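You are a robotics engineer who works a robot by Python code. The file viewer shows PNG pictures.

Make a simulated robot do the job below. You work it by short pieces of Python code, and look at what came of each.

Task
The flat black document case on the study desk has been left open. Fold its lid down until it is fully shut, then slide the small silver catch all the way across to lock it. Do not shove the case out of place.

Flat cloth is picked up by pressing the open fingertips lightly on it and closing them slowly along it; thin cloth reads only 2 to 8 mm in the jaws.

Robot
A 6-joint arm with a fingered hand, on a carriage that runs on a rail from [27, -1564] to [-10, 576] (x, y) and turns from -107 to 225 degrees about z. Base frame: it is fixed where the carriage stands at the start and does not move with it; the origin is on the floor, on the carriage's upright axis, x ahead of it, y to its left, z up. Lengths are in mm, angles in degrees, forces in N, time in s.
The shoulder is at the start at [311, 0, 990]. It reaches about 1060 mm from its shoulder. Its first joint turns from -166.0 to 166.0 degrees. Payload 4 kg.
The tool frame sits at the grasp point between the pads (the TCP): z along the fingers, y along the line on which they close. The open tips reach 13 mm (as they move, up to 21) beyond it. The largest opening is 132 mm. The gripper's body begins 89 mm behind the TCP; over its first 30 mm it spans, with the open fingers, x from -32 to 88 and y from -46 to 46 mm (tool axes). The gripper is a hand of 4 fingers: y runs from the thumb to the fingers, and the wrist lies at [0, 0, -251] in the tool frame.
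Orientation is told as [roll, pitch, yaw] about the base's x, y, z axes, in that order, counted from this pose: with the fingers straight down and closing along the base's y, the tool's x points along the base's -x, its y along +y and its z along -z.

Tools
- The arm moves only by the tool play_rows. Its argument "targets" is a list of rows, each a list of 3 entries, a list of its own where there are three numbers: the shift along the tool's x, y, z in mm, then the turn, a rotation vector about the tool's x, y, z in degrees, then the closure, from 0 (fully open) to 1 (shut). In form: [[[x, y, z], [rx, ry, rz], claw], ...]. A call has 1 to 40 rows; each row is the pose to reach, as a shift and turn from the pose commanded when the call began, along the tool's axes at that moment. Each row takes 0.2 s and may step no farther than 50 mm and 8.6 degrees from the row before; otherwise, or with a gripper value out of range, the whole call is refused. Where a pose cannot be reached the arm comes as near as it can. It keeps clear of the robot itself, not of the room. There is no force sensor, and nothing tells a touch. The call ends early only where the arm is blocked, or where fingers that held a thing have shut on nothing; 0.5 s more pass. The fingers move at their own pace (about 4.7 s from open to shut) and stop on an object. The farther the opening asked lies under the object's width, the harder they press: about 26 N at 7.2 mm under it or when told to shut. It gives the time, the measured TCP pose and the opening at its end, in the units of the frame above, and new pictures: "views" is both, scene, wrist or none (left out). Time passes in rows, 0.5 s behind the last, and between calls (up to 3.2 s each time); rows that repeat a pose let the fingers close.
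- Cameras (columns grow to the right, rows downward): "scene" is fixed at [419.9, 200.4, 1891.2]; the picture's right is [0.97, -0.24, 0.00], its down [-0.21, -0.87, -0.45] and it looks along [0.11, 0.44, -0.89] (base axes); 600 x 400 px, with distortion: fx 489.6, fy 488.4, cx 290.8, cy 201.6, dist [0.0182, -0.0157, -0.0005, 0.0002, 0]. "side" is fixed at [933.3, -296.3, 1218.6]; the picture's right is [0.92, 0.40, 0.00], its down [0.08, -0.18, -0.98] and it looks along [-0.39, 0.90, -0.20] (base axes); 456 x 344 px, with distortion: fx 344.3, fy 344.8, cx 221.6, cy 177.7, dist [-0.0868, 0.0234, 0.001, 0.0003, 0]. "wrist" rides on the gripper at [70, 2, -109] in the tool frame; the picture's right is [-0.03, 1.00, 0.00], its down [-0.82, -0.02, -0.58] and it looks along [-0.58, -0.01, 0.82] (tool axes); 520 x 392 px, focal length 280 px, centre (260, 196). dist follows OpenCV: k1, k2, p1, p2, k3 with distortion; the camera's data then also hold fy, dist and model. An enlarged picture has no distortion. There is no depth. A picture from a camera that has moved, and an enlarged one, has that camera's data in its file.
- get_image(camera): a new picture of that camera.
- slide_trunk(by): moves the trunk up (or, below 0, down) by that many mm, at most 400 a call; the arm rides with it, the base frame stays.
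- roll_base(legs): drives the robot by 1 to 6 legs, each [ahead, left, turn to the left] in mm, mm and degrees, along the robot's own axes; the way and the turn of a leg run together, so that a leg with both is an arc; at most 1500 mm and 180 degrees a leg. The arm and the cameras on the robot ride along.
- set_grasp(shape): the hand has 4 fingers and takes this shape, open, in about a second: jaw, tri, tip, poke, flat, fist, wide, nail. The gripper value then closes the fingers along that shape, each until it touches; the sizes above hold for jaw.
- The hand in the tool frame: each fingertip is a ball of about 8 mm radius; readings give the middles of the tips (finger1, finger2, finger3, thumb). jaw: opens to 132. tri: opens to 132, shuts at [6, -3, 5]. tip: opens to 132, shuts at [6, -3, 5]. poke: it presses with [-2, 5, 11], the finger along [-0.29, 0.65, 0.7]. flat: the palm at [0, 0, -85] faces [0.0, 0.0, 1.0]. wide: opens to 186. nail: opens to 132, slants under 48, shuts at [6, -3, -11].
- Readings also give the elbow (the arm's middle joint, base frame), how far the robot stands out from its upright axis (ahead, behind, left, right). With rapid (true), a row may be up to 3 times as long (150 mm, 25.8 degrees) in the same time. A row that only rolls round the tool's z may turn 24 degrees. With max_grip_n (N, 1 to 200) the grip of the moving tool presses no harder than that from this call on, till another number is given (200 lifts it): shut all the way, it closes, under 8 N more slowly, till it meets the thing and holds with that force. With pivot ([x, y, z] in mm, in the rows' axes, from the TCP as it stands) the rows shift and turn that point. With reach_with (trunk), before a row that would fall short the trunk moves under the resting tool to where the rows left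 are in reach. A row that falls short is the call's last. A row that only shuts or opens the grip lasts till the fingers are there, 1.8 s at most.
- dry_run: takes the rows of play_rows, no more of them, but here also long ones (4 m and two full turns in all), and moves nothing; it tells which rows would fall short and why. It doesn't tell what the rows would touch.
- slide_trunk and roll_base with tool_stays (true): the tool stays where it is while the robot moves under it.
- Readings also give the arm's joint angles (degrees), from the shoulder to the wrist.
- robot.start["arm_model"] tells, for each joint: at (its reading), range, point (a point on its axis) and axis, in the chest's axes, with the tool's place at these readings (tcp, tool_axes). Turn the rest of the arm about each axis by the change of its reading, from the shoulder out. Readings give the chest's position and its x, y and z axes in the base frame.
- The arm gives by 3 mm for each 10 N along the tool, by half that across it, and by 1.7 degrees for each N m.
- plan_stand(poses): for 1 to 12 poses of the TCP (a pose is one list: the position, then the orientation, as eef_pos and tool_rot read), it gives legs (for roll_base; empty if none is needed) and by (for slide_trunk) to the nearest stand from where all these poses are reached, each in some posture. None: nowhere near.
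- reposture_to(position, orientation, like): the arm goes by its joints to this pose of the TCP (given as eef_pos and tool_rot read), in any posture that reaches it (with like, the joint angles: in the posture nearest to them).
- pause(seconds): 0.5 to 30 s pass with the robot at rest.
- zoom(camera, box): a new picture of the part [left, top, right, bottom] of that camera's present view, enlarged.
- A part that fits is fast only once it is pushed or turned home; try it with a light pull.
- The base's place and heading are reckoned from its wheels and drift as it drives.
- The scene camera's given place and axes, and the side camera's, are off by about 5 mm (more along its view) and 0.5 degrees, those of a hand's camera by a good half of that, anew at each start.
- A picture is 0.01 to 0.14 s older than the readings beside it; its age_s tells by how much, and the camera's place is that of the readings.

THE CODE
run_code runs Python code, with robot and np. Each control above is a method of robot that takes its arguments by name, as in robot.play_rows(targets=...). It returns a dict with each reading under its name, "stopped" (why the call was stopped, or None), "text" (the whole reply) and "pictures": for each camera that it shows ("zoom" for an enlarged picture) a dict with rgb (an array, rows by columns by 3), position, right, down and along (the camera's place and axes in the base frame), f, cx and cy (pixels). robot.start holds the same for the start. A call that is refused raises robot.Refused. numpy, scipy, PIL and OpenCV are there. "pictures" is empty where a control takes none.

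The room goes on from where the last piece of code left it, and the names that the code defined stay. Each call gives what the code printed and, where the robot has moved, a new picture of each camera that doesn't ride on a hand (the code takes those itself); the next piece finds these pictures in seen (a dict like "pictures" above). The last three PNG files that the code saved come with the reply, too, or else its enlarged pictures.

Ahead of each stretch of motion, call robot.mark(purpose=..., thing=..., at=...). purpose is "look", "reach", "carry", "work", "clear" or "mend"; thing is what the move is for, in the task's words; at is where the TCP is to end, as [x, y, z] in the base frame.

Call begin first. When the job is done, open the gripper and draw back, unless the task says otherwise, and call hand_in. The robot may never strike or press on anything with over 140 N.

Request:
begin()

```text
The code runs in /workdir/runs/start0.
clock: 0.0
eef_pos: [106.7, 411.6, 1131.4]
tool_rot: [0.1, 0.0, 0.0]
grip_width: 132.1
shape: jaw
fingertips: [[18.3, 73.7, 5.5], [-17.6, 73.9, 5.1], [-17.3, -74.3, 4.8], [17.9, -74.3, 5.1]]
joint angles: [-116.5, 5.6, 0.0, 94.2, 0.0, 80.2, 26.5]
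elbow: [275.2, 71.9, 1408.4]
trunk travel left (down, up): [-304.0, 324.0]
robot x, y, heading: [-0.4, 2.4, -0.0]
stands out: [413.0, 300.0, 808.0, 1796.0]
chest position: [312.2, 0.7, 989.8]
chest axes: [[1.0, 0.0, 0.0], [0.0, 1.0, 0.0], [0.0, 0.0, 1.0]]
at 0 s; pictures: scene, side
```

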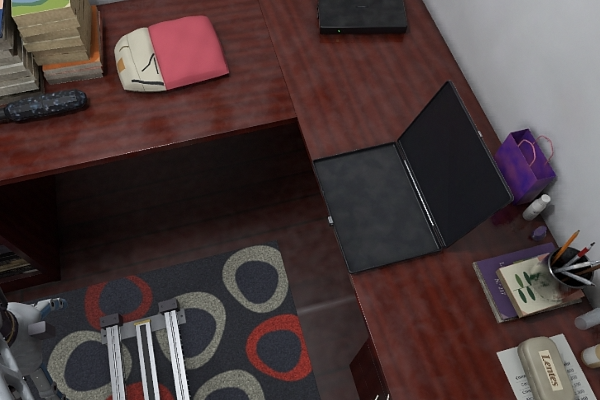

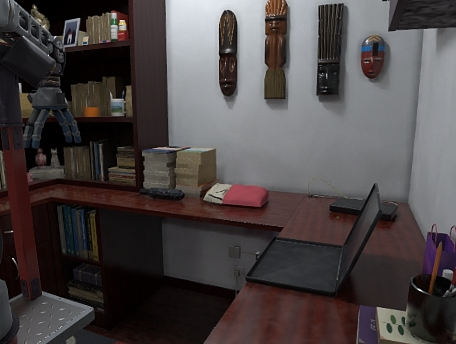

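```python
print(robot.start['text']); print(robot.start.keys()); print(robot.start['arm_model'])
from PIL import Image
def save(p,name):
    Image.fromarray(np.asarray(p['rgb']).astype('uint8')).save(name)
z1=robot.zoom(camera='scene',box=[290,60,530,290])
print(z1['text'])
z1=z1['pictures']['zoom'];save(z1,'z1.png')
z2=robot.zoom(camera='side',box=[235,170,405,310])['pictures']['zoom'];save(z2,'z2.png')
z3=robot.zoom(camera='scene',box=[305,195,365,245])['pictures']['zoom'];save(z3,'z3.png')
for z in (z1,z2,z3): print({k:(v if k!='rgb' else v.shape) for k,v in z.items()})
```

```text
clock: 0.0
eef_pos: [106.7, 411.6, 1131.4]
tool_rot: [0.1, 0.0, 0.0]
grip_width: 132.1
shape: jaw
fingertips: [[18.3, 73.7, 5.5], [-17.6, 73.9, 5.1], [-17.3, -74.3, 4.8], [17.9, -74.3, 5.1]]
joint angles: [-116.5, 5.6, 0.0, 94.2, 0.0, 80.2, 26.5]
elbow: [275.2, 71.9, 1408.4]
trunk travel left (down, up): [-304.0, 324.0]
robot x, y, heading: [-0.4, 2.4, -0.0]
stands out: [413.0, 300.0, 808.0, 1796.0]
chest position: [312.2, 0.7, 989.8]
chest axes: [[1.0, 0.0, 0.0], [0.0, 1.0, 0.0], [0.0, 0.0, 1.0]]
dict_keys(['stopped', 'text', 'clock', 'eef_pos', 'tool_rot', 'grip_width', 'shape', 'fingertips', 'joint angles', 'elbow', 'trunk travel left (down, up)', 'robot x, y, heading', 'stands out', 'chest position', 'chest axes', 'pictures', 'arm_model'])
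{'at': [-116.48, 5.6, 0.0, 94.2, 0.0, 80.2, 26.48], 'range': [[-164.0, 164.0], [-84.0, 118.0], [0.0, 0.0], [2.0, 147.0], [-164.0, 164.0], [-115.0, 115.0], [-172.0, 172.0]], 'point': [[0.0, 0.0, -162.5], [0.0, 0.0, 0.0], [-5.5, 11.1, 126.6], [-36.2, 72.7, 418.1], [-92.1, 184.9, 437.1], [-204.4, 410.4, 393.6], [-204.4, 410.4, 323.6]], 'axis': [[0.0, 0.0, -1.0], [-0.8951, -0.4459, 0.0], [0.0, 0.0, 0.0], [-0.8951, -0.4459, 0.0], [-0.4394, 0.882, -0.1702], [-0.8951, -0.4459, -0.0001], [0.0001, 0.0, -1.0]], 'slides': [False, False, False, False, False, False, False], 'tcp': [-204.4, 410.4, 142.2], 'tool_axes': [[-1.0, -0.0001, -0.0001], [-0.0001, 1.0, 0.0], [0.0001, 0.0, -1.0]]}
1.72 times; it has an f, cx and cy of its own
{'position': array([ 419.9,  200.4, 1891.2]), 'right': array([ 0.971 , -0.2392,  0.    ]), 'down': array([-0.2135, -0.8665, -0.4512]), 'along': array([ 0.1079,  0.4381, -0.8924]), 'f': 841.5, 'cx': 95.9, 'cy': 243.4, 'age_s': 0.019, 'rgb': (396, 600, 3)}
{'position': array([ 933.3, -296.3, 1218.6]), 'right': array([0.9185, 0.3954, 0.    ]), 'down': array([ 0.0777, -0.1804, -0.9805]), 'along': array([-0.3877,  0.9006, -0.1964]), 'f': 825.9, 'cx': -15.8, 'cy': 19.1, 'age_s': 0.036, 'rgb': (347, 456, 3)}
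{'position': array([ 419.9,  200.4, 1891.2]), 'right': array([ 0.971 , -0.2392,  0.    ]), 'down': array([-0.2135, -0.8665, -0.4512]), 'along': array([ 0.1079,  0.4381, -0.8924]), 'f': 3871.0, 'cx': -49.3, 'cy': 52.0, 'age_s': 0.019, 'rgb': (396, 600, 3)}
at 0 s; pictures: z1.png, z2.png, z3.png
```

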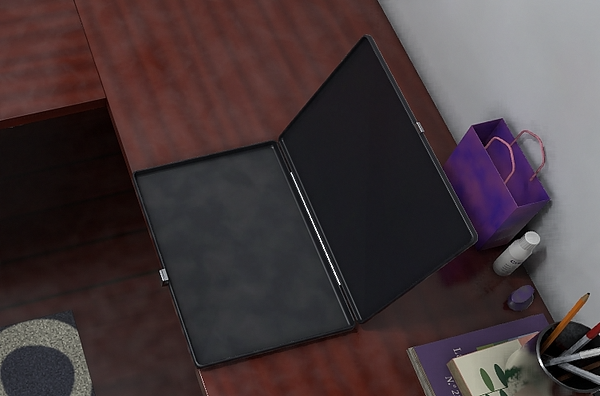

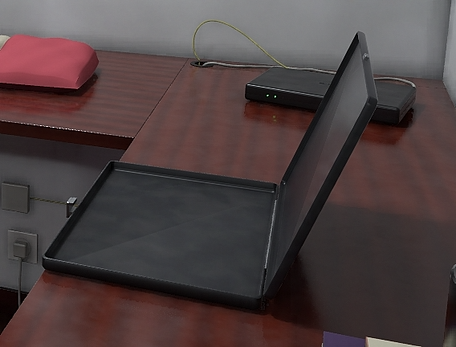

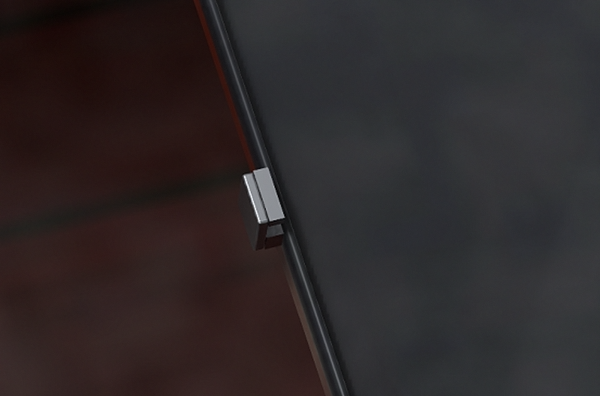

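```python
def zm(cam,box,name,scale=1):
    p=robot.zoom(camera=cam,box=box)['pictures']['zoom']
    im=Image.fromarray(np.asarray(p['rgb']).astype('uint8'))
    if scale!=1: im=im.resize((int(im.width*scale),int(im.height*scale)),Image.LANCZOS)
    im.save(name);return p
z4=zm('side',[238,240,278,270],'z4.png',2)
z5=zm('side',[355,175,400,215],'z5.png',2)
z6=zm('scene',[455,115,505,155],'z6.png')
for z in (z4,z5,z6): print({k:(v if k!='rgb' else v.shape) for k,v in z.items()})
```

```text
{'position': array([ 933.3, -296.3, 1218.6]), 'right': array([0.9185, 0.3954, 0.    ]), 'down': array([ 0.0777, -0.1804, -0.9805]), 'along': array([-0.3877,  0.9006, -0.1964]), 'f': 3889.2, 'cx': -185.9, 'cy': -703.4, 'age_s': 0.036, 'rgb': (347, 456, 3)}
{'position': array([ 933.3, -296.3, 1218.6]), 'right': array([0.9185, 0.3954, 0.    ]), 'down': array([ 0.0777, -0.1804, -0.9805]), 'along': array([-0.3877,  0.9006, -0.1964]), 'f': 2926.1, 'cx': -1122.0, 'cy': 23.8, 'age_s': 0.036, 'rgb': (347, 456, 3)}
{'position': array([ 419.9,  200.4, 1891.2]), 'right': array([ 0.971 , -0.2392,  0.    ]), 'down': array([-0.2135, -0.8665, -0.4512]), 'along': array([ 0.1079,  0.4381, -0.8924]), 'f': 4842.8, 'cx': -1565.6, 'cy': 855.7, 'age_s': 0.019, 'rgb': (396, 600, 3)}
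at 0 s; pictures: z4.png, z5.png, z6.png
```

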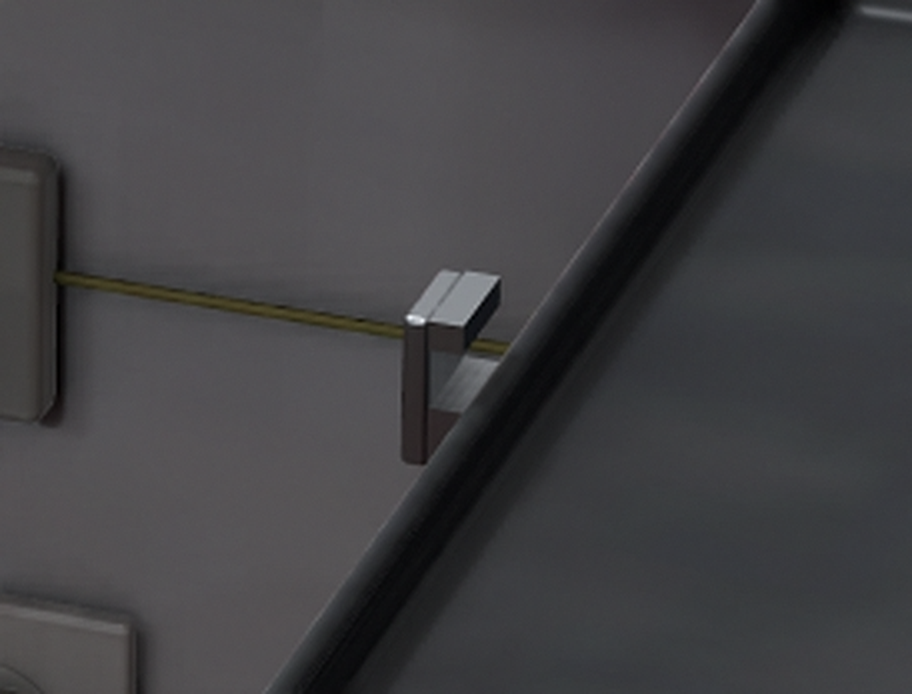

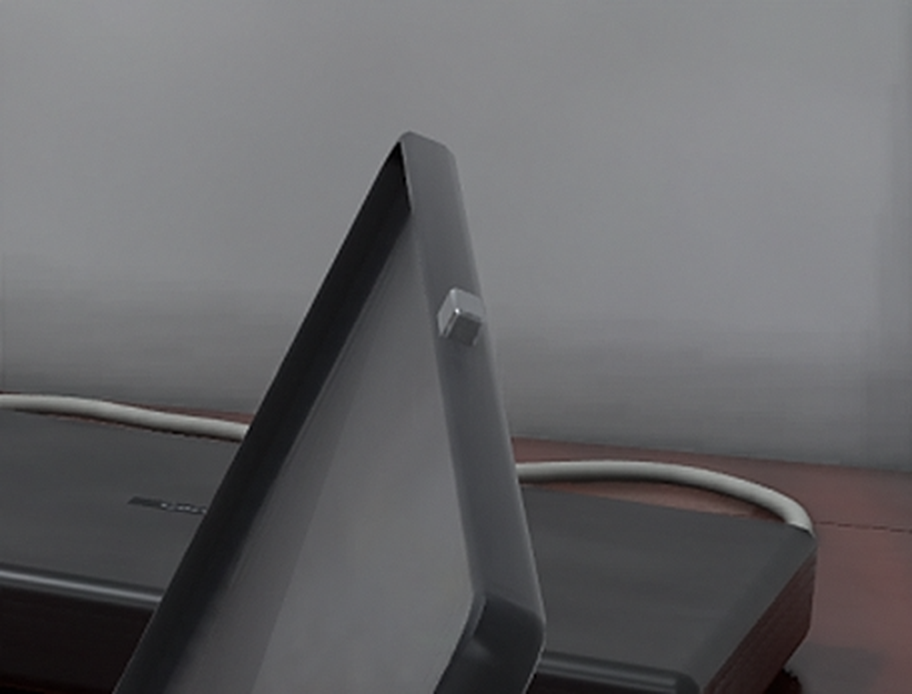

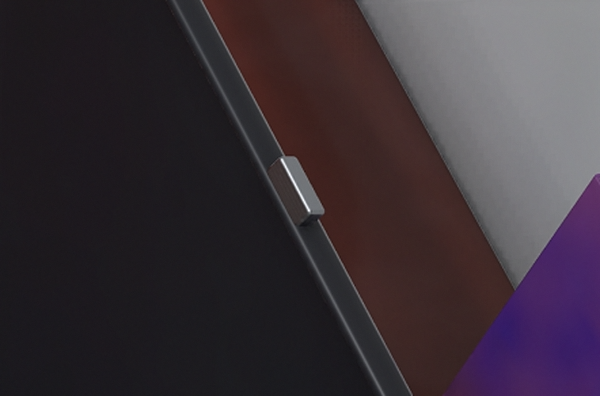

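```python
def sheet(ps,name,gain=1.0,cols=3):
    ims=[np.clip(255*(np.asarray(p['rgb'])/255.)**gain,0,255).astype('uint8') for p in ps]
    h,w=ims[0].shape[:2]
    rows=(len(ims)+cols-1)//cols
    S=np.zeros((rows*h,cols*w,3),'uint8')
    for i,im in enumerate(ims): S[(i//cols)*h:(i//cols+1)*h,(i%cols)*w:(i%cols+1)*w]=im
    Image.fromarray(S).save(name)
def zc(cam,c,w=60):
    h=w*(2/3 if cam=='scene' else 0.755)
    return robot.zoom(camera=cam,box=[c[0]-w/2,c[1]-h/2,c[0]+w/2,c[1]+h/2])['pictures']['zoom']
A=[zc('scene',c) for c in [(314,161),(350,272),(394,143),(445,247),(450,82),(513,198)]]
B=[zc('side',c,40) for c in [(275,237),(246,278),(342,247),(335,292),(376,184),(381,211)]]
sheet(A,'A.png',0.6);sheet(B,'B.png',0.6)
```

```text
at 0 s; pictures: A.png, B.png
```

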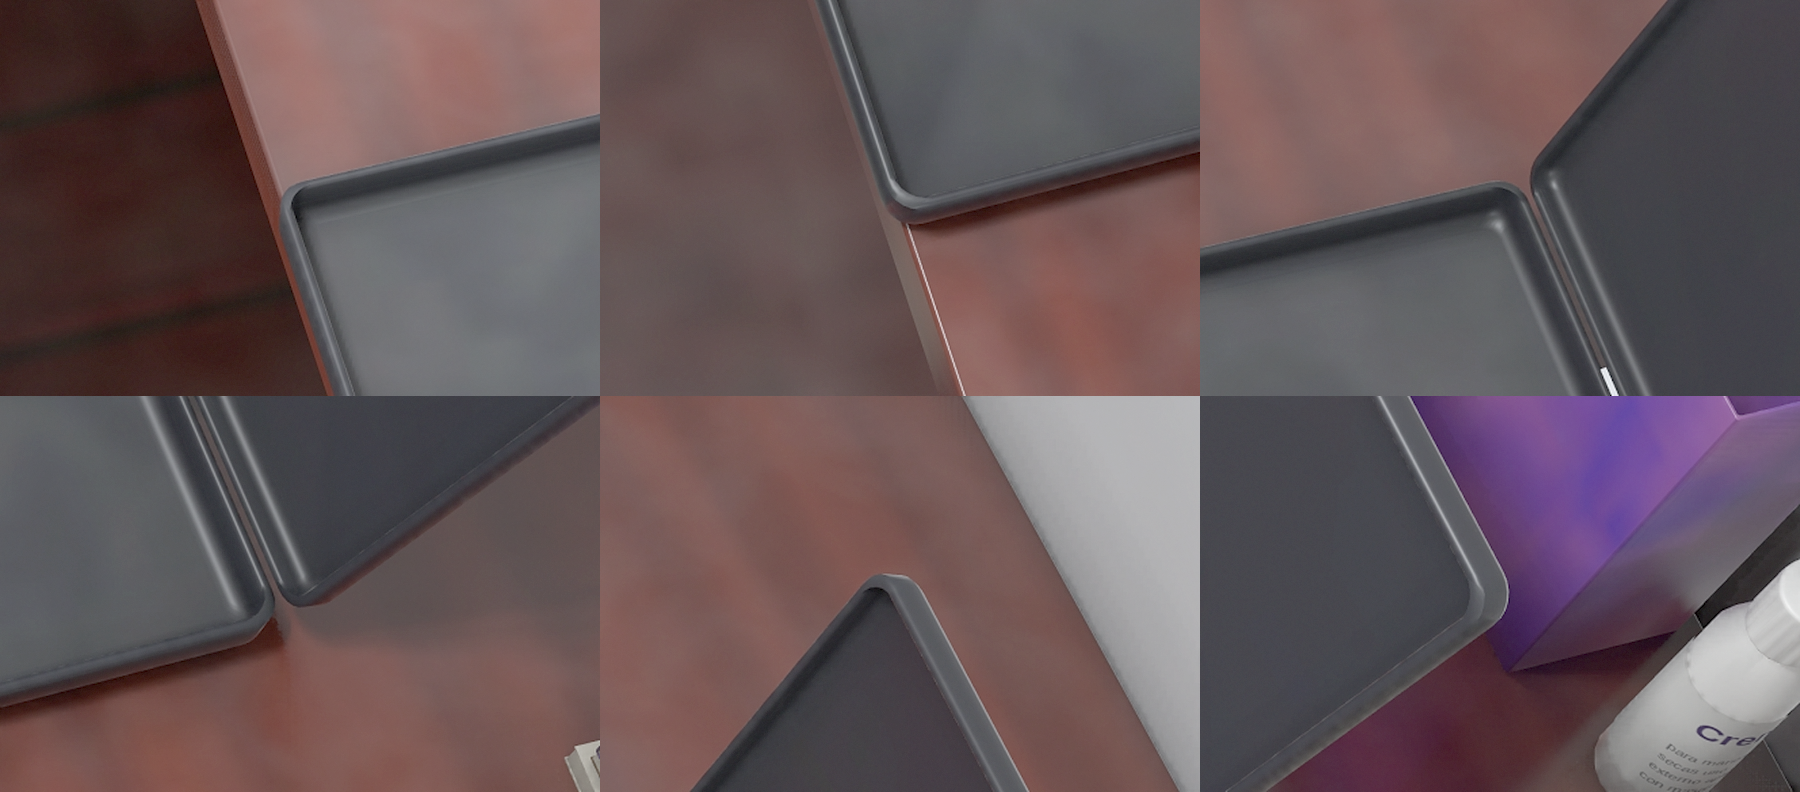

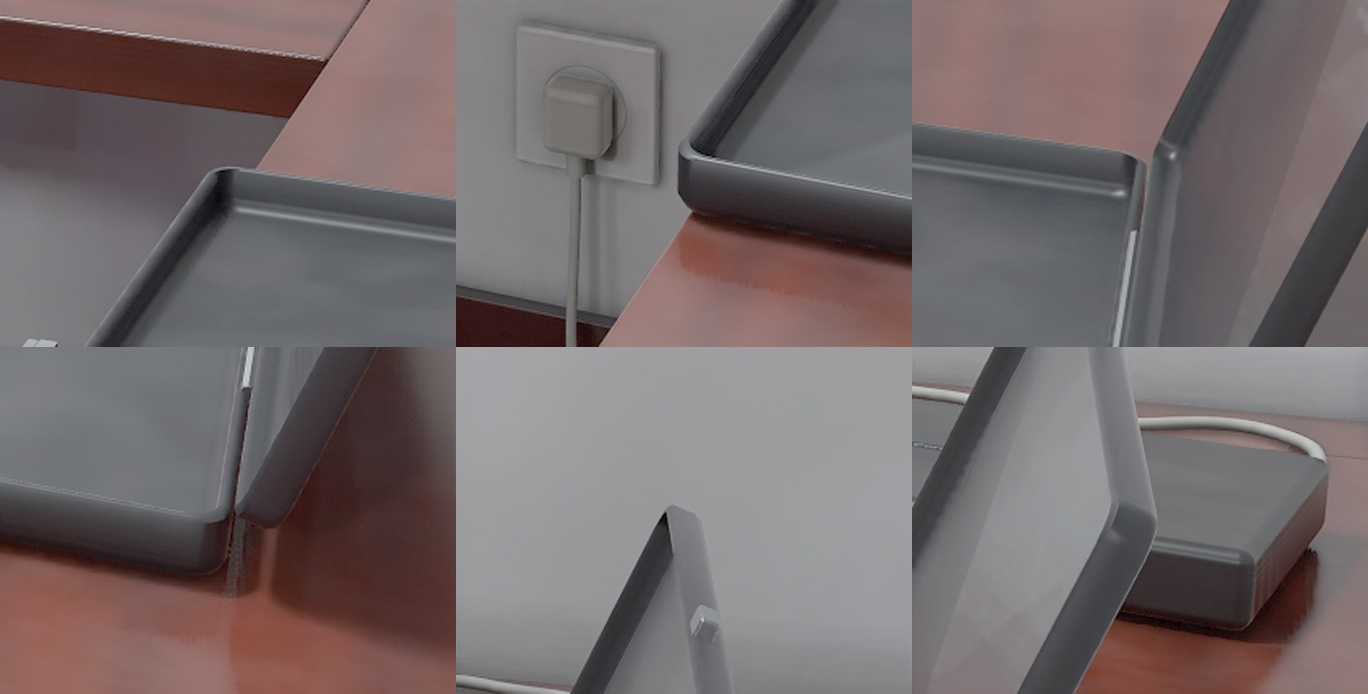

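```python
np.set_printoptions(precision=1,suppress=True)
def ray(p,uv):
    d=np.array(p['along'])+np.array(p['right'])*(uv[0]-p['cx'])/p['f']+np.array(p['down'])*(uv[1]-p['cy'])/p['f']
    return np.array(p['position'],float),d/np.linalg.norm(d)
def tri(*obs):
    M=np.zeros((3,3));b=np.zeros(3);R=[ray(*o) for o in obs]
    for o,d in R:
        P=np.eye(3)-np.outer(d,d);M+=P;b+=P@o
    x=np.linalg.solve(M,b)
    return x,[ (x-o)-d*((x-o)@d) for o,d in R][0]
def proj(p,X):
    v=np.array(X,float)-p['position'];z=v@p['along']
    return np.array([p['cx']+p['f']*(v@p['right'])/z,p['cy']+p['f']*(v@p['down'])/z])
def onz(p,uv,z):
    o,d=ray(p,uv);return o+d*(z-o[2])/d[2]
pts={
'front far':((A[0],(291,188)),(B[0],(216,169))),
'front near':((A[1],(899-600,204)),(B[1],(684-456,155))),
'back far':((A[2],(1521-1200,185)),(B[2],(1141-912,156))),
'back near':((A[3],(268,614-396)),(B[3],(224,519-347))),
'lid far':((A[4],(880-600,577-396)),(B[4],(668-456,508-347))),
'lid near':((A[5],(1477-1200,607-396)),(B[5],(1116-912,506-347))),
'hinge far':((A[2],(1604-1200,369)),(B[2],(1133-912,231))),
'catch near out top':((z3,(259,223)),(z4,(404/2,320/2))),
'catch near in top':((z3,(285,218)),(z4,(463/2,326/2))),
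'catch far in top':((z3,(267,167)),(z4,(501/2,275/2))),
'catch far out top':((z3,(243,174)),(z4,(441/2,270/2))),
'catch near out bot':((z3,(255,250)),(z4,(402/2,461/2))),
'lug near':((z6,(310,215)),(z5,(454/2,312/2))),
'lug near2':((z6,(324,212)),(z5,(483/2,320/2))),
'lug far':((z6,(282,158)),(z5,(452/2,289/2))),
}
P={}
for k,v in pts.items():
    x,e=tri(*v);P[k]=x;print(k,x,e)
print(tri((z1,(106,97)),(z2,(134,138))))
print(tri((z1,(340,284)),(B[3],(246,388-347))))
```

```text
front far [643.4 860.2 765.4] [-0.9 -0.4 -0.4]
front near [648.8 534.1 764.4] [0.7 0.4 0.2]
back far [880.1 862.2 767.1] [0.1 0.  0.1]
back near [885.5 538.2 765.3] [1.2 0.4 0.6]
lid far [964.1 865.1 990.6] [0.3 0.  0.2]
lid near [969.7 539.  991.9] [0.7 0.1 0.4]
hinge far [882.  799.8 768. ] [0.4 0.1 0.2]
catch near out top [635.  666.  775.8] [0.1 0.1 0.1]
catch near in top [643.4 665.5 776.5] [0.3 0.1 0.1]
catch far in top [643.  684.1 776.4] [0.4 0.2 0.2]
catch far out top [634.7 683.6 776. ] [0.2 0.1 0.1]
catch near out bot [635.2 665.9 755.1] [0.2 0.1 0.1]
lug near [969.7 694.4 996.9] [-0.2 -0.  -0.1]
lug near2 [973.9 695.1 995.8] [-0.1 -0.  -0.1]
lug far [969.7 710.  997.1] [-0.2 -0.  -0.2]
(array([ 640.3, 1023.9,  747.6]), array([0.2, 0.1, 0.1]))
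(array([886.2, 602.3, 767.2]), array([-0., -0., -0.]))
at 0 s; pictures: none, as the robot has not moved
```

```python
h1=zm('side',[0,60,130,160],'h1.png',2)
w=robot.get_image(camera='wrist');print(w['text']);w=w['pictures']['wrist'];save(w,'w.png')
h2=zm('scene',[0,240,240,400],'h2.png',1.5)
print(robot.plan_stand(poses=[[975,700,980,0,0,90],[660,700,790,0,-45,0],[634,660,767,0,-45,0]]))
# lid thickness
print(tri((A[5],(1506-1200,590-396)),(B[5],(1154-912,516-347))))
```

```text
taken
{'stopped': None, 'text': 'legs: [[-7.9, 449.9, 0.0]]\nby: 100.0', 'legs': [[-7.9, 449.9, 0.0]], 'by': 100.0, 'pictures': {}}
(array([977.7, 541.7, 990.2]), array([0.2, 0. , 0.1]))
at 0 s; pictures: scene, side, h1.png, w.png, h2.png
```

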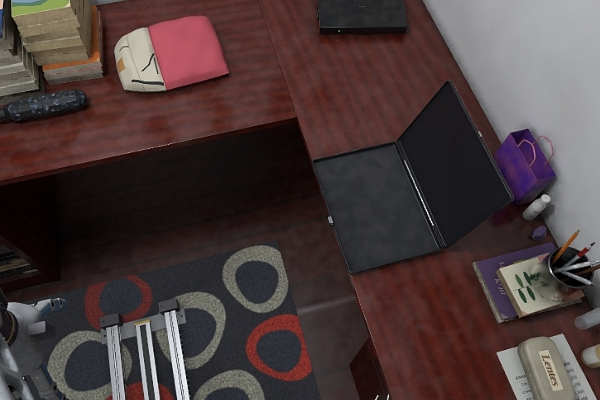

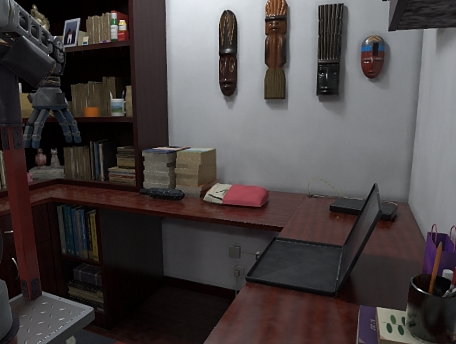

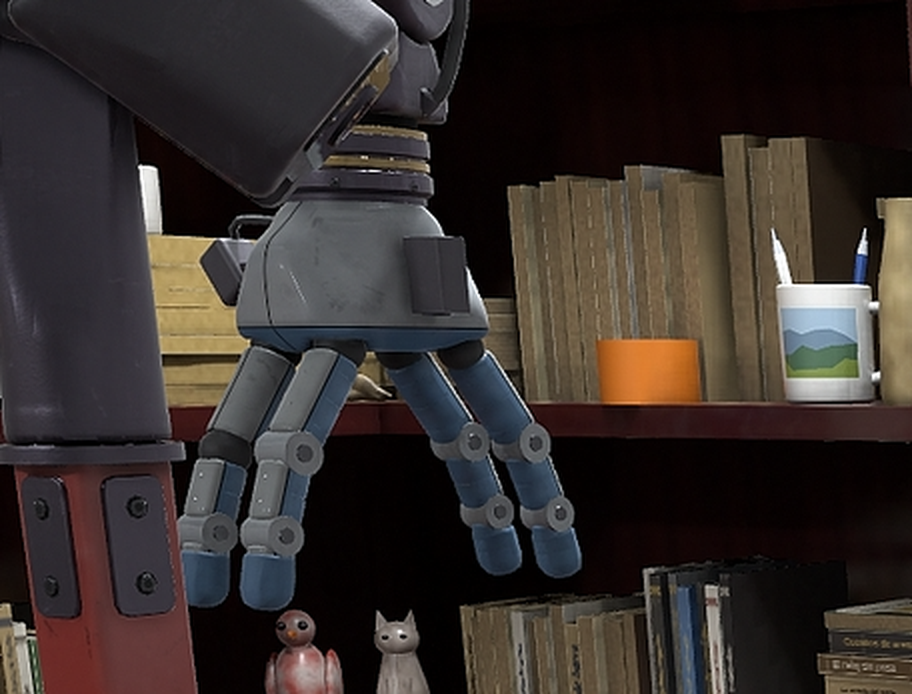

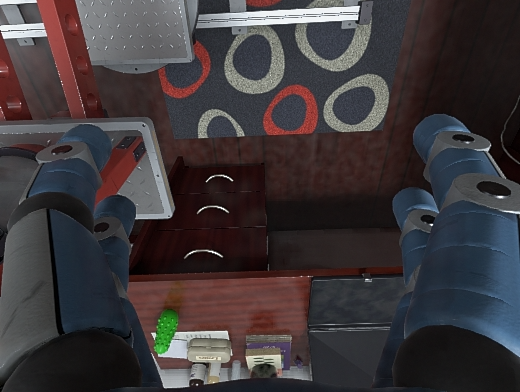

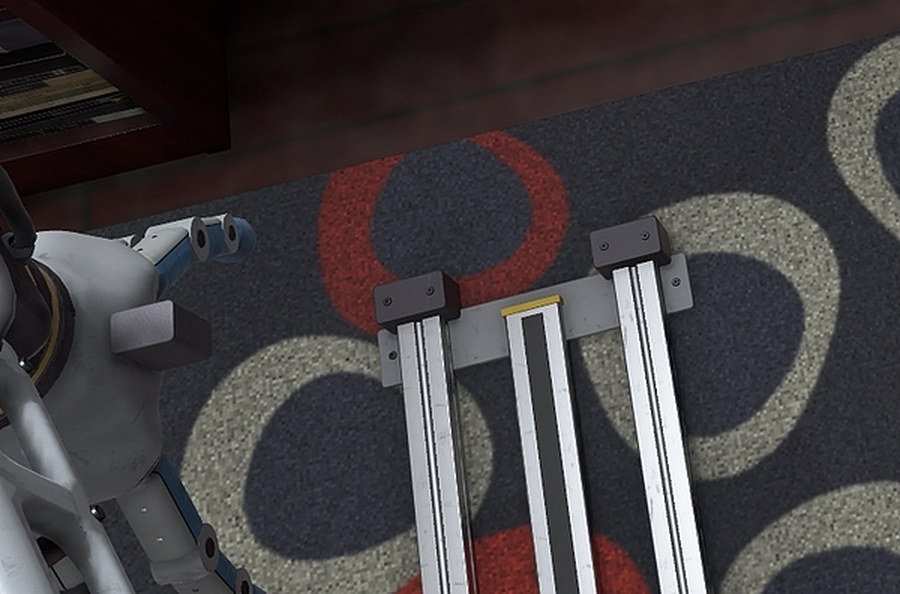

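```python
from scipy.spatial.transform import Rotation as Rot, Slerp
from scipy.optimize import least_squares
AM=robot.start['arm_model']
R0=np.diag([-1.,1,-1])
def rotm(rpy): return Rot.from_euler('xyz',rpy,degrees=True).as_matrix()@R0
def rpy(R): return Rot.from_matrix(R@R0.T).as_euler('xyz',degrees=True)
def fk(q,chest):
    R=np.eye(3);t=np.zeros(3);js=[]
    for i in range(7):
        a=np.array(AM['axis'][i]);p=np.array(AM['point'][i])
        js.append(R@p+t+chest)
        if np.linalg.norm(a)<.1: continue
        Ri=Rot.from_rotvec(a/np.linalg.norm(a)*np.radians(q[i]-AM['at'][i])).as_matrix()
        t=R@(p-Ri@p)+t;R=R@Ri
    return R@np.array(AM['tcp'])+t+chest,R@np.array(AM['tool_axes']).T,js
idx=[0,1,3,4,5,6];rg=np.array(AM['range'])[idx]
def ik(p,R,chest,q0):
    def f(x):
        q=np.zeros(7);q[idx]=x;a,b,_=fk(q,chest)
        return np.r_[a-p,300*Rot.from_matrix(b@R.T).as_rotvec()]
    s=least_squares(f,np.clip(np.array(q0)[idx],rg[:,0]+.01,rg[:,1]-.01),bounds=(rg[:,0],rg[:,1]))
    q=np.zeros(7);q[idx]=s.x;return q,np.linalg.norm(s.fun)
CY=1.0
C=Rot.from_euler('z',CY,degrees=True).as_matrix()
H=np.array([884.,701,767])
def Rt(phi):
    s,c=np.sin(np.radians(phi)),np.cos(np.radians(phi))
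    return C@np.array([[0,1,0],[c,0,s],[s,0,-c]]).T
def lidpt(th,r,n,v=0):
    s,c=np.sin(np.radians(th)),np.cos(np.radians(th))
    return H+C@np.array([-c*r+s*n,v,s*r+c*n])
print(np.linalg.det(Rt(0)),rpy(Rt(0)),rpy(Rt(30)))
for by,tz in [(400,0),(450,0),(500,0),(550,0),(450,100)]:
    ch=np.array([312-by*.0173,by,990+tz]);q=[-20,40,0,50,0,80,20];print(by,tz)
    for p,ph in [(lidpt(110,290,5),0),(lidpt(110,220,5),-5),(lidpt(70,220,0),10),(lidpt(40,220,0),30),(lidpt(8,230,0),60),(lidpt(0,230,20),20),(np.array([625,630,772]),20),(np.array([625,660,772]),45)]:
        q,e=ik(p,Rt(ph),ch,q);print('  ',p,ph,q,round(e,1),fk(q,ch)[2][3])
s1=zm('side',[356,0,456,75],'s1.png',1.5)
```

```text
1.0 [  0.   0. -89.] [ 30.   0. -89.]
400 0
   [ 987.9  702.8 1037.8] 0 [-23.9  62.8   0.   11.5   0.  105.7  22.9] 0.5 [ 666.5  560.3 1148.4]
   [963.9 702.4 972. ] -5 [-24.   54.2   0.   39.3   2.   91.1  22.9] 0.0 [ 640.7  549.3 1205.5]
   [808.8 699.7 973.7] 10 [-33.   22.5   0.   96.1  -6.6  53.   35.6] 0.0 [ 472.3  508.7 1366.3]
   [715.5 698.1 908.4] 30 [-46.1  14.    0.  126.7 -52.1  26.6  90. ] 0.0 [ 403.2  502.  1391.7]
   [656.3 697.  799. ] 60 [ -65.7   35.2    0.   140.9 -109.9   56.8  172. ] 23.7 [ 419.   652.5 1313.5]
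   [654. 697. 787.] 20 [-48.3  25.2   0.  132.7 -61.1  16.7 105.6] 0.0 [ 449.4  562.1 1356.5]
   [625 630 772] 20 [-44.3  22.9   0.  143.9 -96.6  13.7 138.3] 0.0 [ 449.6  541.1 1365. ]
   [625 660 772] 45 [ -61.2   30.4    0.   146.3 -113.3   42.2  172. ] 18.7 [ 424.9  618.3 1335.5]
450 0
   [ 987.9  702.8 1037.8] 0 [-20.3  51.5   0.   34.5   0.   94.   19.3] 0.0 [ 638.8  573.7 1222.7]
   [963.9 702.4 972. ] -5 [-20.3  49.7   0.   48.2   1.7  86.9  19.2] 0.0 [ 631.5  571.4 1234. ]
   [808.8 699.7 973.7] 10 [-28.4  19.5   0.  100.8  -5.9  50.9  30.7] 0.0 [ 461.8  535.1 1376.5]
   [715.5 698.1 908.4] 30 [-40.7  10.4   0.  132.1 -55.1  22.9  88.6] 0.0 [ 392.1  525.7 1399.8]
   [656.3 697.  799. ] 60 [ -61.5   32.     0.   146.2 -113.5   56.1  172. ] 39.4 [ 427.5  677.2 1328.5]
   [654. 697. 787.] 20 [-42.9  22.7   0.  138.4 -74.3  13.7 114. ] 0.0 [ 451.   586.5 1365.8]
   [625 630 772] 20 [ -37.3   21.4    0.   147.  -106.8   12.3  142. ] 9.3 [ 457.   566.3 1370.2]
   [625 660 772] 45 [ -56.7   31.4    0.   147.  -115.4   42.2  172. ] 42.9 [ 444.3  663.  1331.2]
500 0
   [ 987.9  702.8 1037.8] 0 [-16.5  47.1   0.   42.9   0.   90.   15.5] 0.0 [ 627.4  596.  1249.2]
   [963.9 702.4 972. ] -5 [-16.5  46.5   0.   54.2   1.4  84.1  15.4] 0.0 [ 624.6  595.4 1252.9]
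   [808.8 699.7 973.7] 10 [-23.3  16.9   0.  104.7  -5.   49.3  25.3] 0.0 [ 451.7  563.9 1384.1]
   [715.5 698.1 908.4] 30 [-34.4   7.2   0.  136.6 -57.5  19.   85.8] 0.0 [ 379.8  552.2 1405.7]
   [656.3 697.  799. ] 60 [ -57.1   32.6    0.   147.  -115.1   56.3  172. ] 60.0 [ 445.7  720.1 1325.7]
   [654. 697. 787.] 20 [-36.4  20.5   0.  143.4 -91.8  11.4 125.6] 0.0 [ 453.   610.4 1373.2]
   [625 630 772] 20 [ -28.7   20.6    0.   147.  -100.8    9.4  127.8] 29.7 [ 467.   589.6 1372.9]
   [625 660 772] 45 [ -50.6   32.2    0.   147.  -118.1   41.4  170.5] 73.8 [ 468.4  700.6 1327.5]
550 0
   [ 987.9  702.8 1037.8] 0 [-12.6  44.3   0.   48.2   0.   87.5  11.6] 0.0 [ 619.6  620.7 1265.4]
   [963.9 702.4 972. ] -5 [-12.6  44.3   0.   58.4   1.   82.2  11.4] 0.0 [ 619.3  620.8 1265.7]
   [808.8 699.7 973.7] 10 [-17.8  14.9   0.  107.7  -3.9  48.   19.2] 0.0 [ 442.8  595.2 1389.6]
   [715.5 698.1 908.4] 30 [-26.9   4.4   0.  140.3 -58.6  14.8  80.5] 0.0 [ 366.9  582.7 1409.7]
   [656.3 697.  799. ] 60 [ -51.5   33.9    0.   147.  -117.7   56.5  172. ] 87.6 [ 470.5  761.3 1319.4]
   [654. 697. 787.] 20 [ -28.7   18.8    0.   147.  -110.2    9.8  136.8] 2.2 [ 455.7  633.9 1378.4]
   [625 630 772] 20 [-18.5  19.9   0.  147.  -95.6   6.  112.7] 44.5 [ 475.1  607.6 1375.1]
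   [625 660 772] 45 [ -41.4   30.9    0.   147.  -122.3   37.9  165.9] 101.9 [ 491.8  716.6 1333.2]
450 100
   [ 987.9  702.8 1037.8] 0 [-20.3  50.6   0.   51.5   0.   77.9  19.3] 0.0 [ 635.2  572.4 1328.5]
   [963.9 702.4 972. ] -5 [-20.3  52.5   0.   58.    1.7  74.3  18.8] 0.0 [ 642.5  575.4 1316.4]
   [808.8 699.7 973.7] 10 [-28.4  26.4   0.  107.3  -7.5  37.6  33. ] 0.0 [ 501.6  556.6 1452.1]
   [715.5 698.1 908.4] 30 [-40.7  23.4   0.  135.7 -99.   18.9 135.3] 0.0 [ 459.9  584.  1463.1]
   [656.3 697.  799. ] 60 [ -62.    47.8    0.   136.7 -111.    56.6  172. ] 77.7 [ 464.4  751.  1345.3]
   [654. 697. 787.] 20 [ -42.9   38.7    0.   137.6 -130.3   17.4  171.8] 0.0 [ 521.3  651.9 1395.9]
   [625 630 772] 20 [ -38.7   38.4    0.   143.7 -134.5   19.8  172. ] 27.0 [ 534.3  634.5 1397.3]
   [625 660 772] 45 [ -56.4   44.     0.   141.7 -116.4   42.6  172. ] 74.1 [ 483.4  719.1 1367.3]
at 0 s; pictures: s1.png
```

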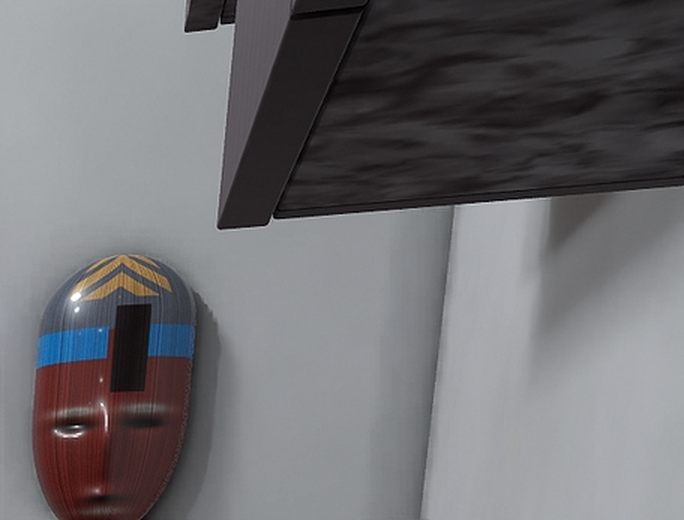

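```python
st=robot.start
def tips(st): return np.array(st['eef_pos'])+np.array(st['fingertips'])@rotm(st['tool_rot']).T
print(tips(st))
print(tri((h2,(238/1.5,237/1.5)),(h1,(558/2,554/2))))
print([proj(h1,t)*2 for t in tips(st)])
print(proj(w,[639,675,776]),proj(w,P['front near']),proj(w,P['back near']))
wz=zm('wrist',[295,255,415,345],'wz.png',1.5)
for k in ['front near','back near','catch near out top','catch far in top']: print(k,proj(wz,P[k])*1.5)
print('wall',onz(z1,(400,40),750),onz(z1,(540,290),750))
ch=np.array([306,350,990]);q=[-20,40,0,50,0,80,20]
for p,ph in [(np.array([960,702,1040]),12),(lidpt(110,220,5),12),(lidpt(70,220,0),15),(lidpt(40,220,0),20),(lidpt(8,230,0),30),(lidpt(0,230,20),15),(np.array([625,630,772]),10),(np.array([625,660,772]),10)]:
    q,e=ik(p,Rt(ph),ch,q);print('  ',p,ph,q,round(e,1),fk(q,ch)[2][3],fk(q,ch)[2][5])
```

```text
[[  88.4  485.3 1126. ]
 [ 124.3  485.5 1126.4]
 [ 124.   337.3 1126.5]
 [  88.8  337.3 1126.2]]
(array([ 119.9,  483.5, 1129.6]), array([-0.9, -0.9,  0. ]))
[array([513.8, 558.8]), array([572.2, 560.7]), array([286.2, 590.7]), array([225.2, 588. ])]
[367.9 280.3] [312.1 280. ] [307.3 328.9]
front near [111.2 163.9]
back near [ 79.9 481.8]
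catch near out top [453.1 159.3]
catch far in top [495.5 172.8]
wall [1163.5 1017.8  750. ] [1176.9  528.7  750. ]
   [ 960  702 1040] 12 [-30.3  43.1   0.   51.   -6.   75.5  30.2] 0.0 [ 581.4  510.7 1272.4] [ 907.7  701.1 1285.9]
   [963.9 702.4 972. ] 12 [-30.1  44.4   0.   58.9  -6.3  66.4  31.2] 0.0 [ 587.2  513.2 1265.1] [ 911.7  701.5 1217.9]
   [808.8 699.7 973.7] 15 [-38.5  24.1   0.   94.3 -11.8  50.1  44.2] 0.0 [ 470.2  480.8 1360.6] [ 743.7  698.5 1216.6]
   [715.5 698.1 908.4] 20 [-47.   19.1   0.  115.1 -25.8  34.4  65.9] 0.0 [ 426.4  478.9 1377.7] [ 629.5  696.5 1144.7]
   [656.3 697.  799. ] 30 [-56.9  27.3   0.  130.1 -79.9  24.9 130.9] 0.0 [ 431.6  542.8 1348.4] [ 530.6  694.8 1016.7]
   [654. 697. 787.] 15 [-50.7  28.4   0.  123.9 -33.3  21.1  80.2] 0.0 [ 455.9  533.2 1344.1] [ 589.   695.8 1029.8]
   [625 630 772] 10 [-45.4  25.5   0.  133.3 -26.8  15.7  69.9] 0.0 [ 459.5  505.7 1355.5] [ 581.4  629.2 1019.6]
   [625 660 772] 10 [-48.3  27.1   0.  129.6 -24.5  17.9  70.3] 0.0 [ 458.2  520.9 1349.2] [ 581.4  659.2 1019.6]
at 0 s; pictures: wz.png
```

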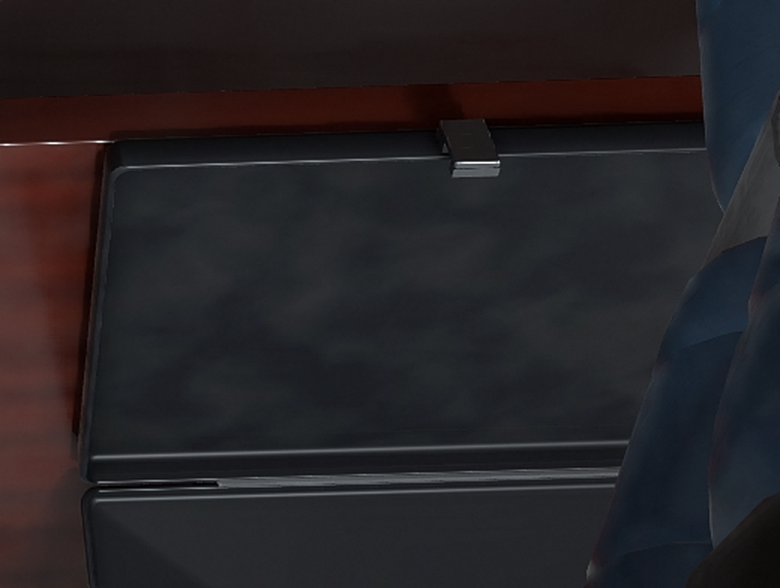

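```python
robot.mark(purpose='reach',thing='lid of the document case',at=[101,762,1131])
st=robot.roll_base(legs=[[-6,350,0]]);print(st['text'])
cmdP=np.array(st['eef_pos'],float);cmdR=rotm(st['tool_rot'])
def rows_of(path):
    return [[list(map(float,cmdR.T@(p-cmdP))),list(map(float,Rot.from_matrix(cmdR.T@R).as_rotvec(degrees=True))),float(g)] for p,R,g in path]
def play(path,**k):
    global cmdP,cmdR,st
    st=robot.play_rows(targets=rows_of(path),**k)
    print(st['text'])
    if st['stopped']: cmdP=np.array(st['eef_pos'],float);cmdR=rotm(st['tool_rot'])
    else: cmdP,cmdR=np.array(path[-1][0],float),path[-1][1]
    return st
def ease(n,a=0.25):
    t=(np.arange(n)+.5)/n;v=np.minimum(1,np.minimum(t,1-t)/a);return np.cumsum(v)/v.sum()
def bez(Ps,s):
    Ps=[np.array(p,float) for p in Ps]
    while len(Ps)>1: Ps=[a*(1-s)+b*s for a,b in zip(Ps,Ps[1:])]
    return Ps[0]
def slerp(Ra,Rb,s): return Ra@Rot.from_rotvec(Rot.from_matrix(Ra.T@Rb).as_rotvec()*s).as_matrix()
G=1-56/132
pre=np.array([962,702,1034.])
n=28
path=[(bez([cmdP,[390,800,1120],[720,715,1075],pre],s),slerp(cmdR,Rt(12),s),G*min(1,(i+1)/20)) for i,s in enumerate(ease(n))]
print(max(np.linalg.norm(a[0]-b[0]) for a,b in zip(path,path[1:])))
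print(robot.dry_run(targets=rows_of(path))['text'])
```

```text
clock: 2.3
eef_pos: [103.2, 750.7, 1130.9]
tool_rot: [0.0, 0.0, -0.2]
grip_width: 132.1
shape: jaw
fingertips: [[18.3, 73.7, 5.5], [-17.6, 73.9, 5.1], [-17.3, -74.3, 4.8], [17.9, -74.3, 5.1]]
joint angles: [-116.5, 5.6, 0.0, 94.2, 0.0, 80.2, 26.5]
elbow: [270.4, 414.4, 1408.4]
trunk travel left (down, up): [-304.0, 324.0]
robot x, y, heading: [-8.1, 342.6, -0.3]
stands out: [413.0, 300.0, 493.0, 2138.0]
chest position: [305.8, 338.9, 989.6]
chest axes: [[1.0, -0.0057, -0.0001], [0.0057, 1.0, 0.0], [0.0001, 0.0, 1.0]]
43.307980394601095
every row is in reach
fingertips at the last pose, as now bent (base frame): [[1035.0, 720.0, 1046.0], [1036.0, 684.0, 1046.0], [891.0, 681.0, 1015.0], [890.0, 717.0, 1015.0]]
at 2 s; pictures: scene, side
```

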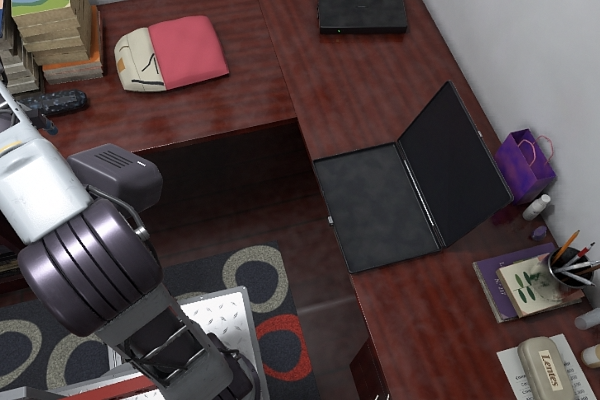

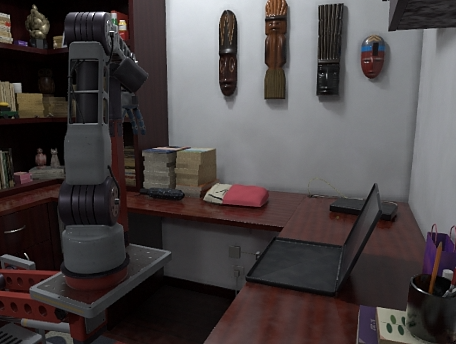

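```python
robot.mark(purpose='reach',thing='lid of the document case',at=pre.tolist())
st=play(path,views='wrist')
w=st['pictures']['wrist'];save(w,'w.png')
from PIL import ImageDraw
def over(p,name,X,scale=1.5,gamma=0.7,r=None):
    a=np.clip(255*(np.asarray(p['rgb'])/255.)**gamma,0,255).astype('uint8')
    im=Image.fromarray(a);im=im.resize((int(im.width*scale),int(im.height*scale)),Image.LANCZOS);d=ImageDraw.Draw(im)
    for i,x in enumerate(X):
        u,v=proj(p,x)*scale
        rr=2 if (r is None or not r[i]) else r[i]*p['f']*scale/((np.array(x)-p['position'])@p['along'])
        d.ellipse([u-rr,v-rr,u+rr,v+rr],outline=(0,255,0))
    im.save(name)
a=zc('scene',(480,130),90);b=zc('side',(372,180),70)
T=tips(st);print(T)
over(a,'a.png',T,r=[8]*4);over(b,'b.png',T,2,r=[8]*4)
over(w,'w.png',[P[k] for k in ['lug near','lug near2','lug far','lid near','back near','front near']],2)
```

```text
clock: 8.4
eef_pos: [963.2, 701.3, 1034.6]
tool_rot: [11.8, 0.0, -89.1]
grip_width: 56.3
shape: jaw
fingertips: [[18.3, 35.9, 5.2], [-17.9, 36.1, 4.7], [-17.4, -35.1, 5.2], [17.6, -35.5, 5.0]]
joint angles: [-31.0, 44.7, 0.0, 48.7, -6.0, 76.4, 30.6]
elbow: [585.1, 507.9, 1261.8]
joints allow a turn about the tool's z of: [140.0, -200.0]
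trunk travel left (down, up): [-304.0, 324.0]
robot x, y, heading: [-5.5, 342.2, -0.1]
stands out: [1025.0, 300.0, 467.0, 2139.0]
chest position: [306.8, 340.2, 990.2]
chest axes: [[1.0, -0.0057, 0.0], [0.0057, 1.0, 0.0], [0.0, 0.0, 1.0]]
[[ 999.1  720.2 1036.9]
 [ 999.8  684.  1037.4]
 [ 930.2  683.4 1022.3]
 [ 929.2  718.4 1022.4]]
at 8 s; pictures: scene, side, a.png, b.png, w.png
```

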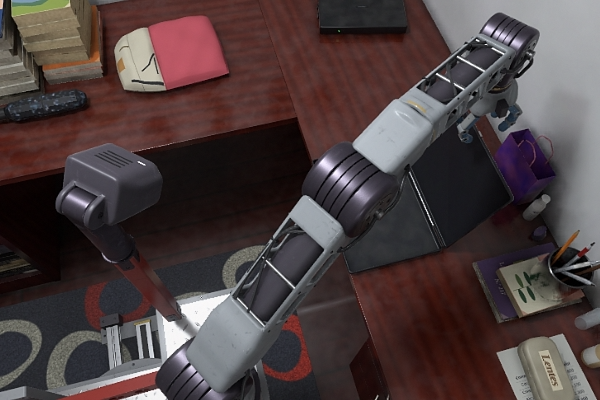

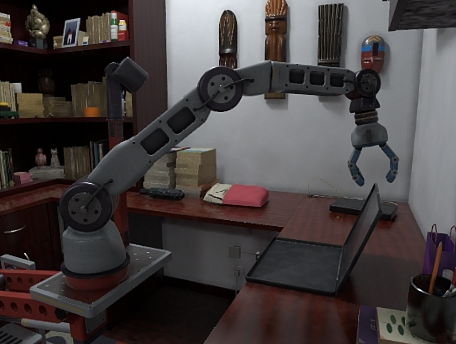

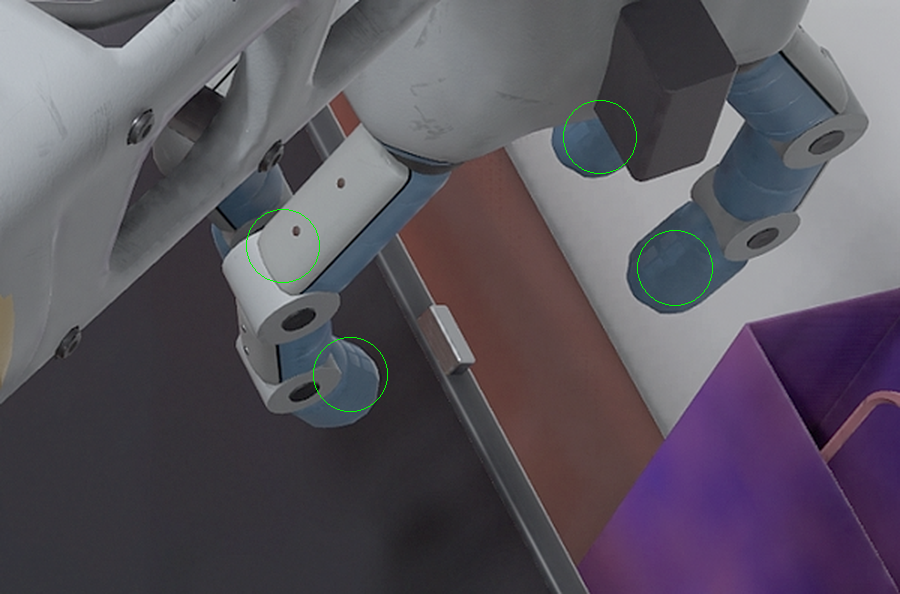

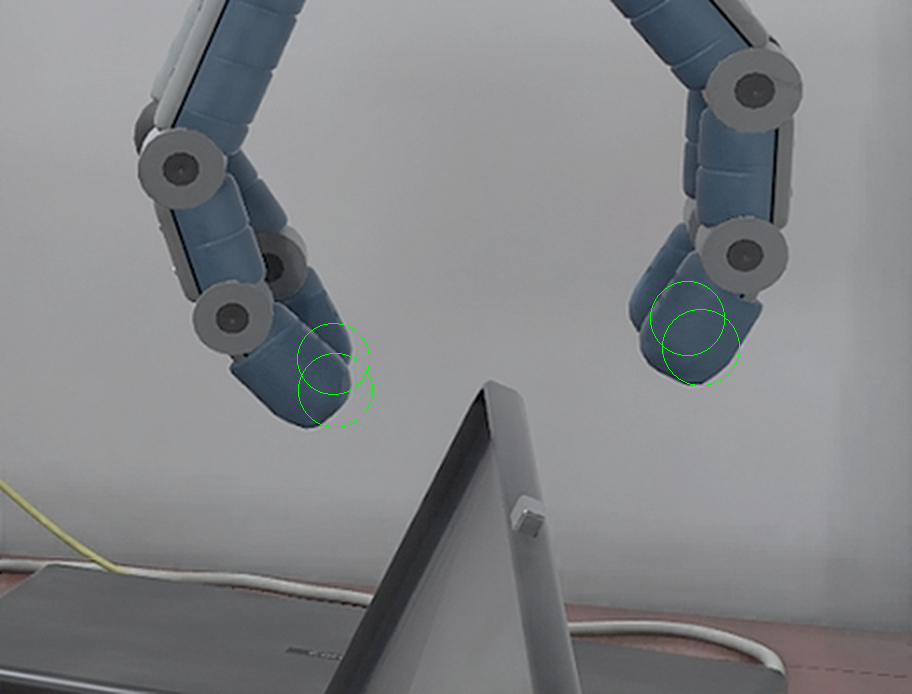

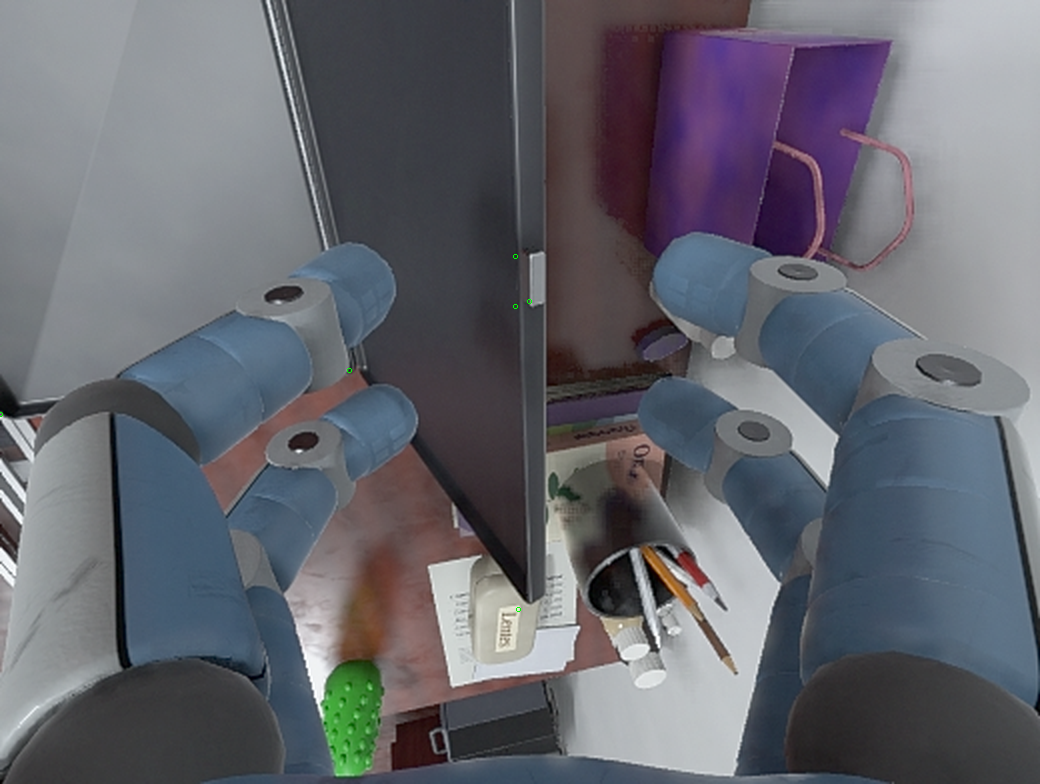

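```python
OFF=np.array([4.,0,0]);H=np.array([888.,701,767])
def tcp_back(th,r,n,phi,op,v=0):
    R=Rt(phi);return (lidpt(th,r,n,v)-R@np.array([0,op/2+8,5]),R,1-op/132)
p1=[tcp_back(110,r,n_,12,op) for r,n_,op in [(282,19,56),(266,25,54),(248,26,51),(231,25,48),(219,22,45)]]
ths=[108,105,101,97,93,89,85,81,77,73,69,65,62,60]
p2=[tcp_back(t,214,18,12+5*(110-t)/50,max(34,42-3*i)) for i,t in enumerate(ths)]
print(robot.dry_run(targets=rows_of(p1+p2))['text'])
robot.mark(purpose='work',thing='lid of the document case',at=p2[-1][0].tolist())
st=play(p1+p2,views='wrist')
w=st['pictures']['wrist'];over(w,'w.png',[],2)
b=zc('side',(305,225),150);over(b,'b.png',[P[k] for k in ['front near','back near','front far','back far']],2)
```

```text
every row is in reach
fingertips at the last pose, as now bent (base frame): [[807.0, 716.0, 966.0], [807.0, 680.0, 966.0], [739.0, 679.0, 945.0], [738.0, 715.0, 945.0]]
clock: 12.6
eef_pos: [769.9, 698.4, 960.0]
tool_rot: [17.2, -0.3, -88.9]
grip_width: 34.7
shape: jaw
fingertips: [[17.7, 24.8, 5.6], [-17.2, 25.2, 4.7], [-17.6, -24.5, 5.0], [17.4, -26.0, 5.1]]
joint angles: [-42.8, 21.3, 0.0, 101.4, -16.2, 45.5, 51.5]
elbow: [447.9, 470.0, 1367.4]
joints allow a turn about the tool's z of: [120.0, -220.0]
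trunk travel left (down, up): [-304.0, 324.0]
robot x, y, heading: [-5.5, 342.2, -0.1]
stands out: [824.0, 300.0, 467.0, 2139.0]
chest position: [306.9, 340.2, 990.2]
chest axes: [[1.0, -0.0057, 0.0], [0.0057, 1.0, 0.0], [0.0, 0.0, 1.0]]
at 13 s; pictures: scene, side, w.png, b.png
```

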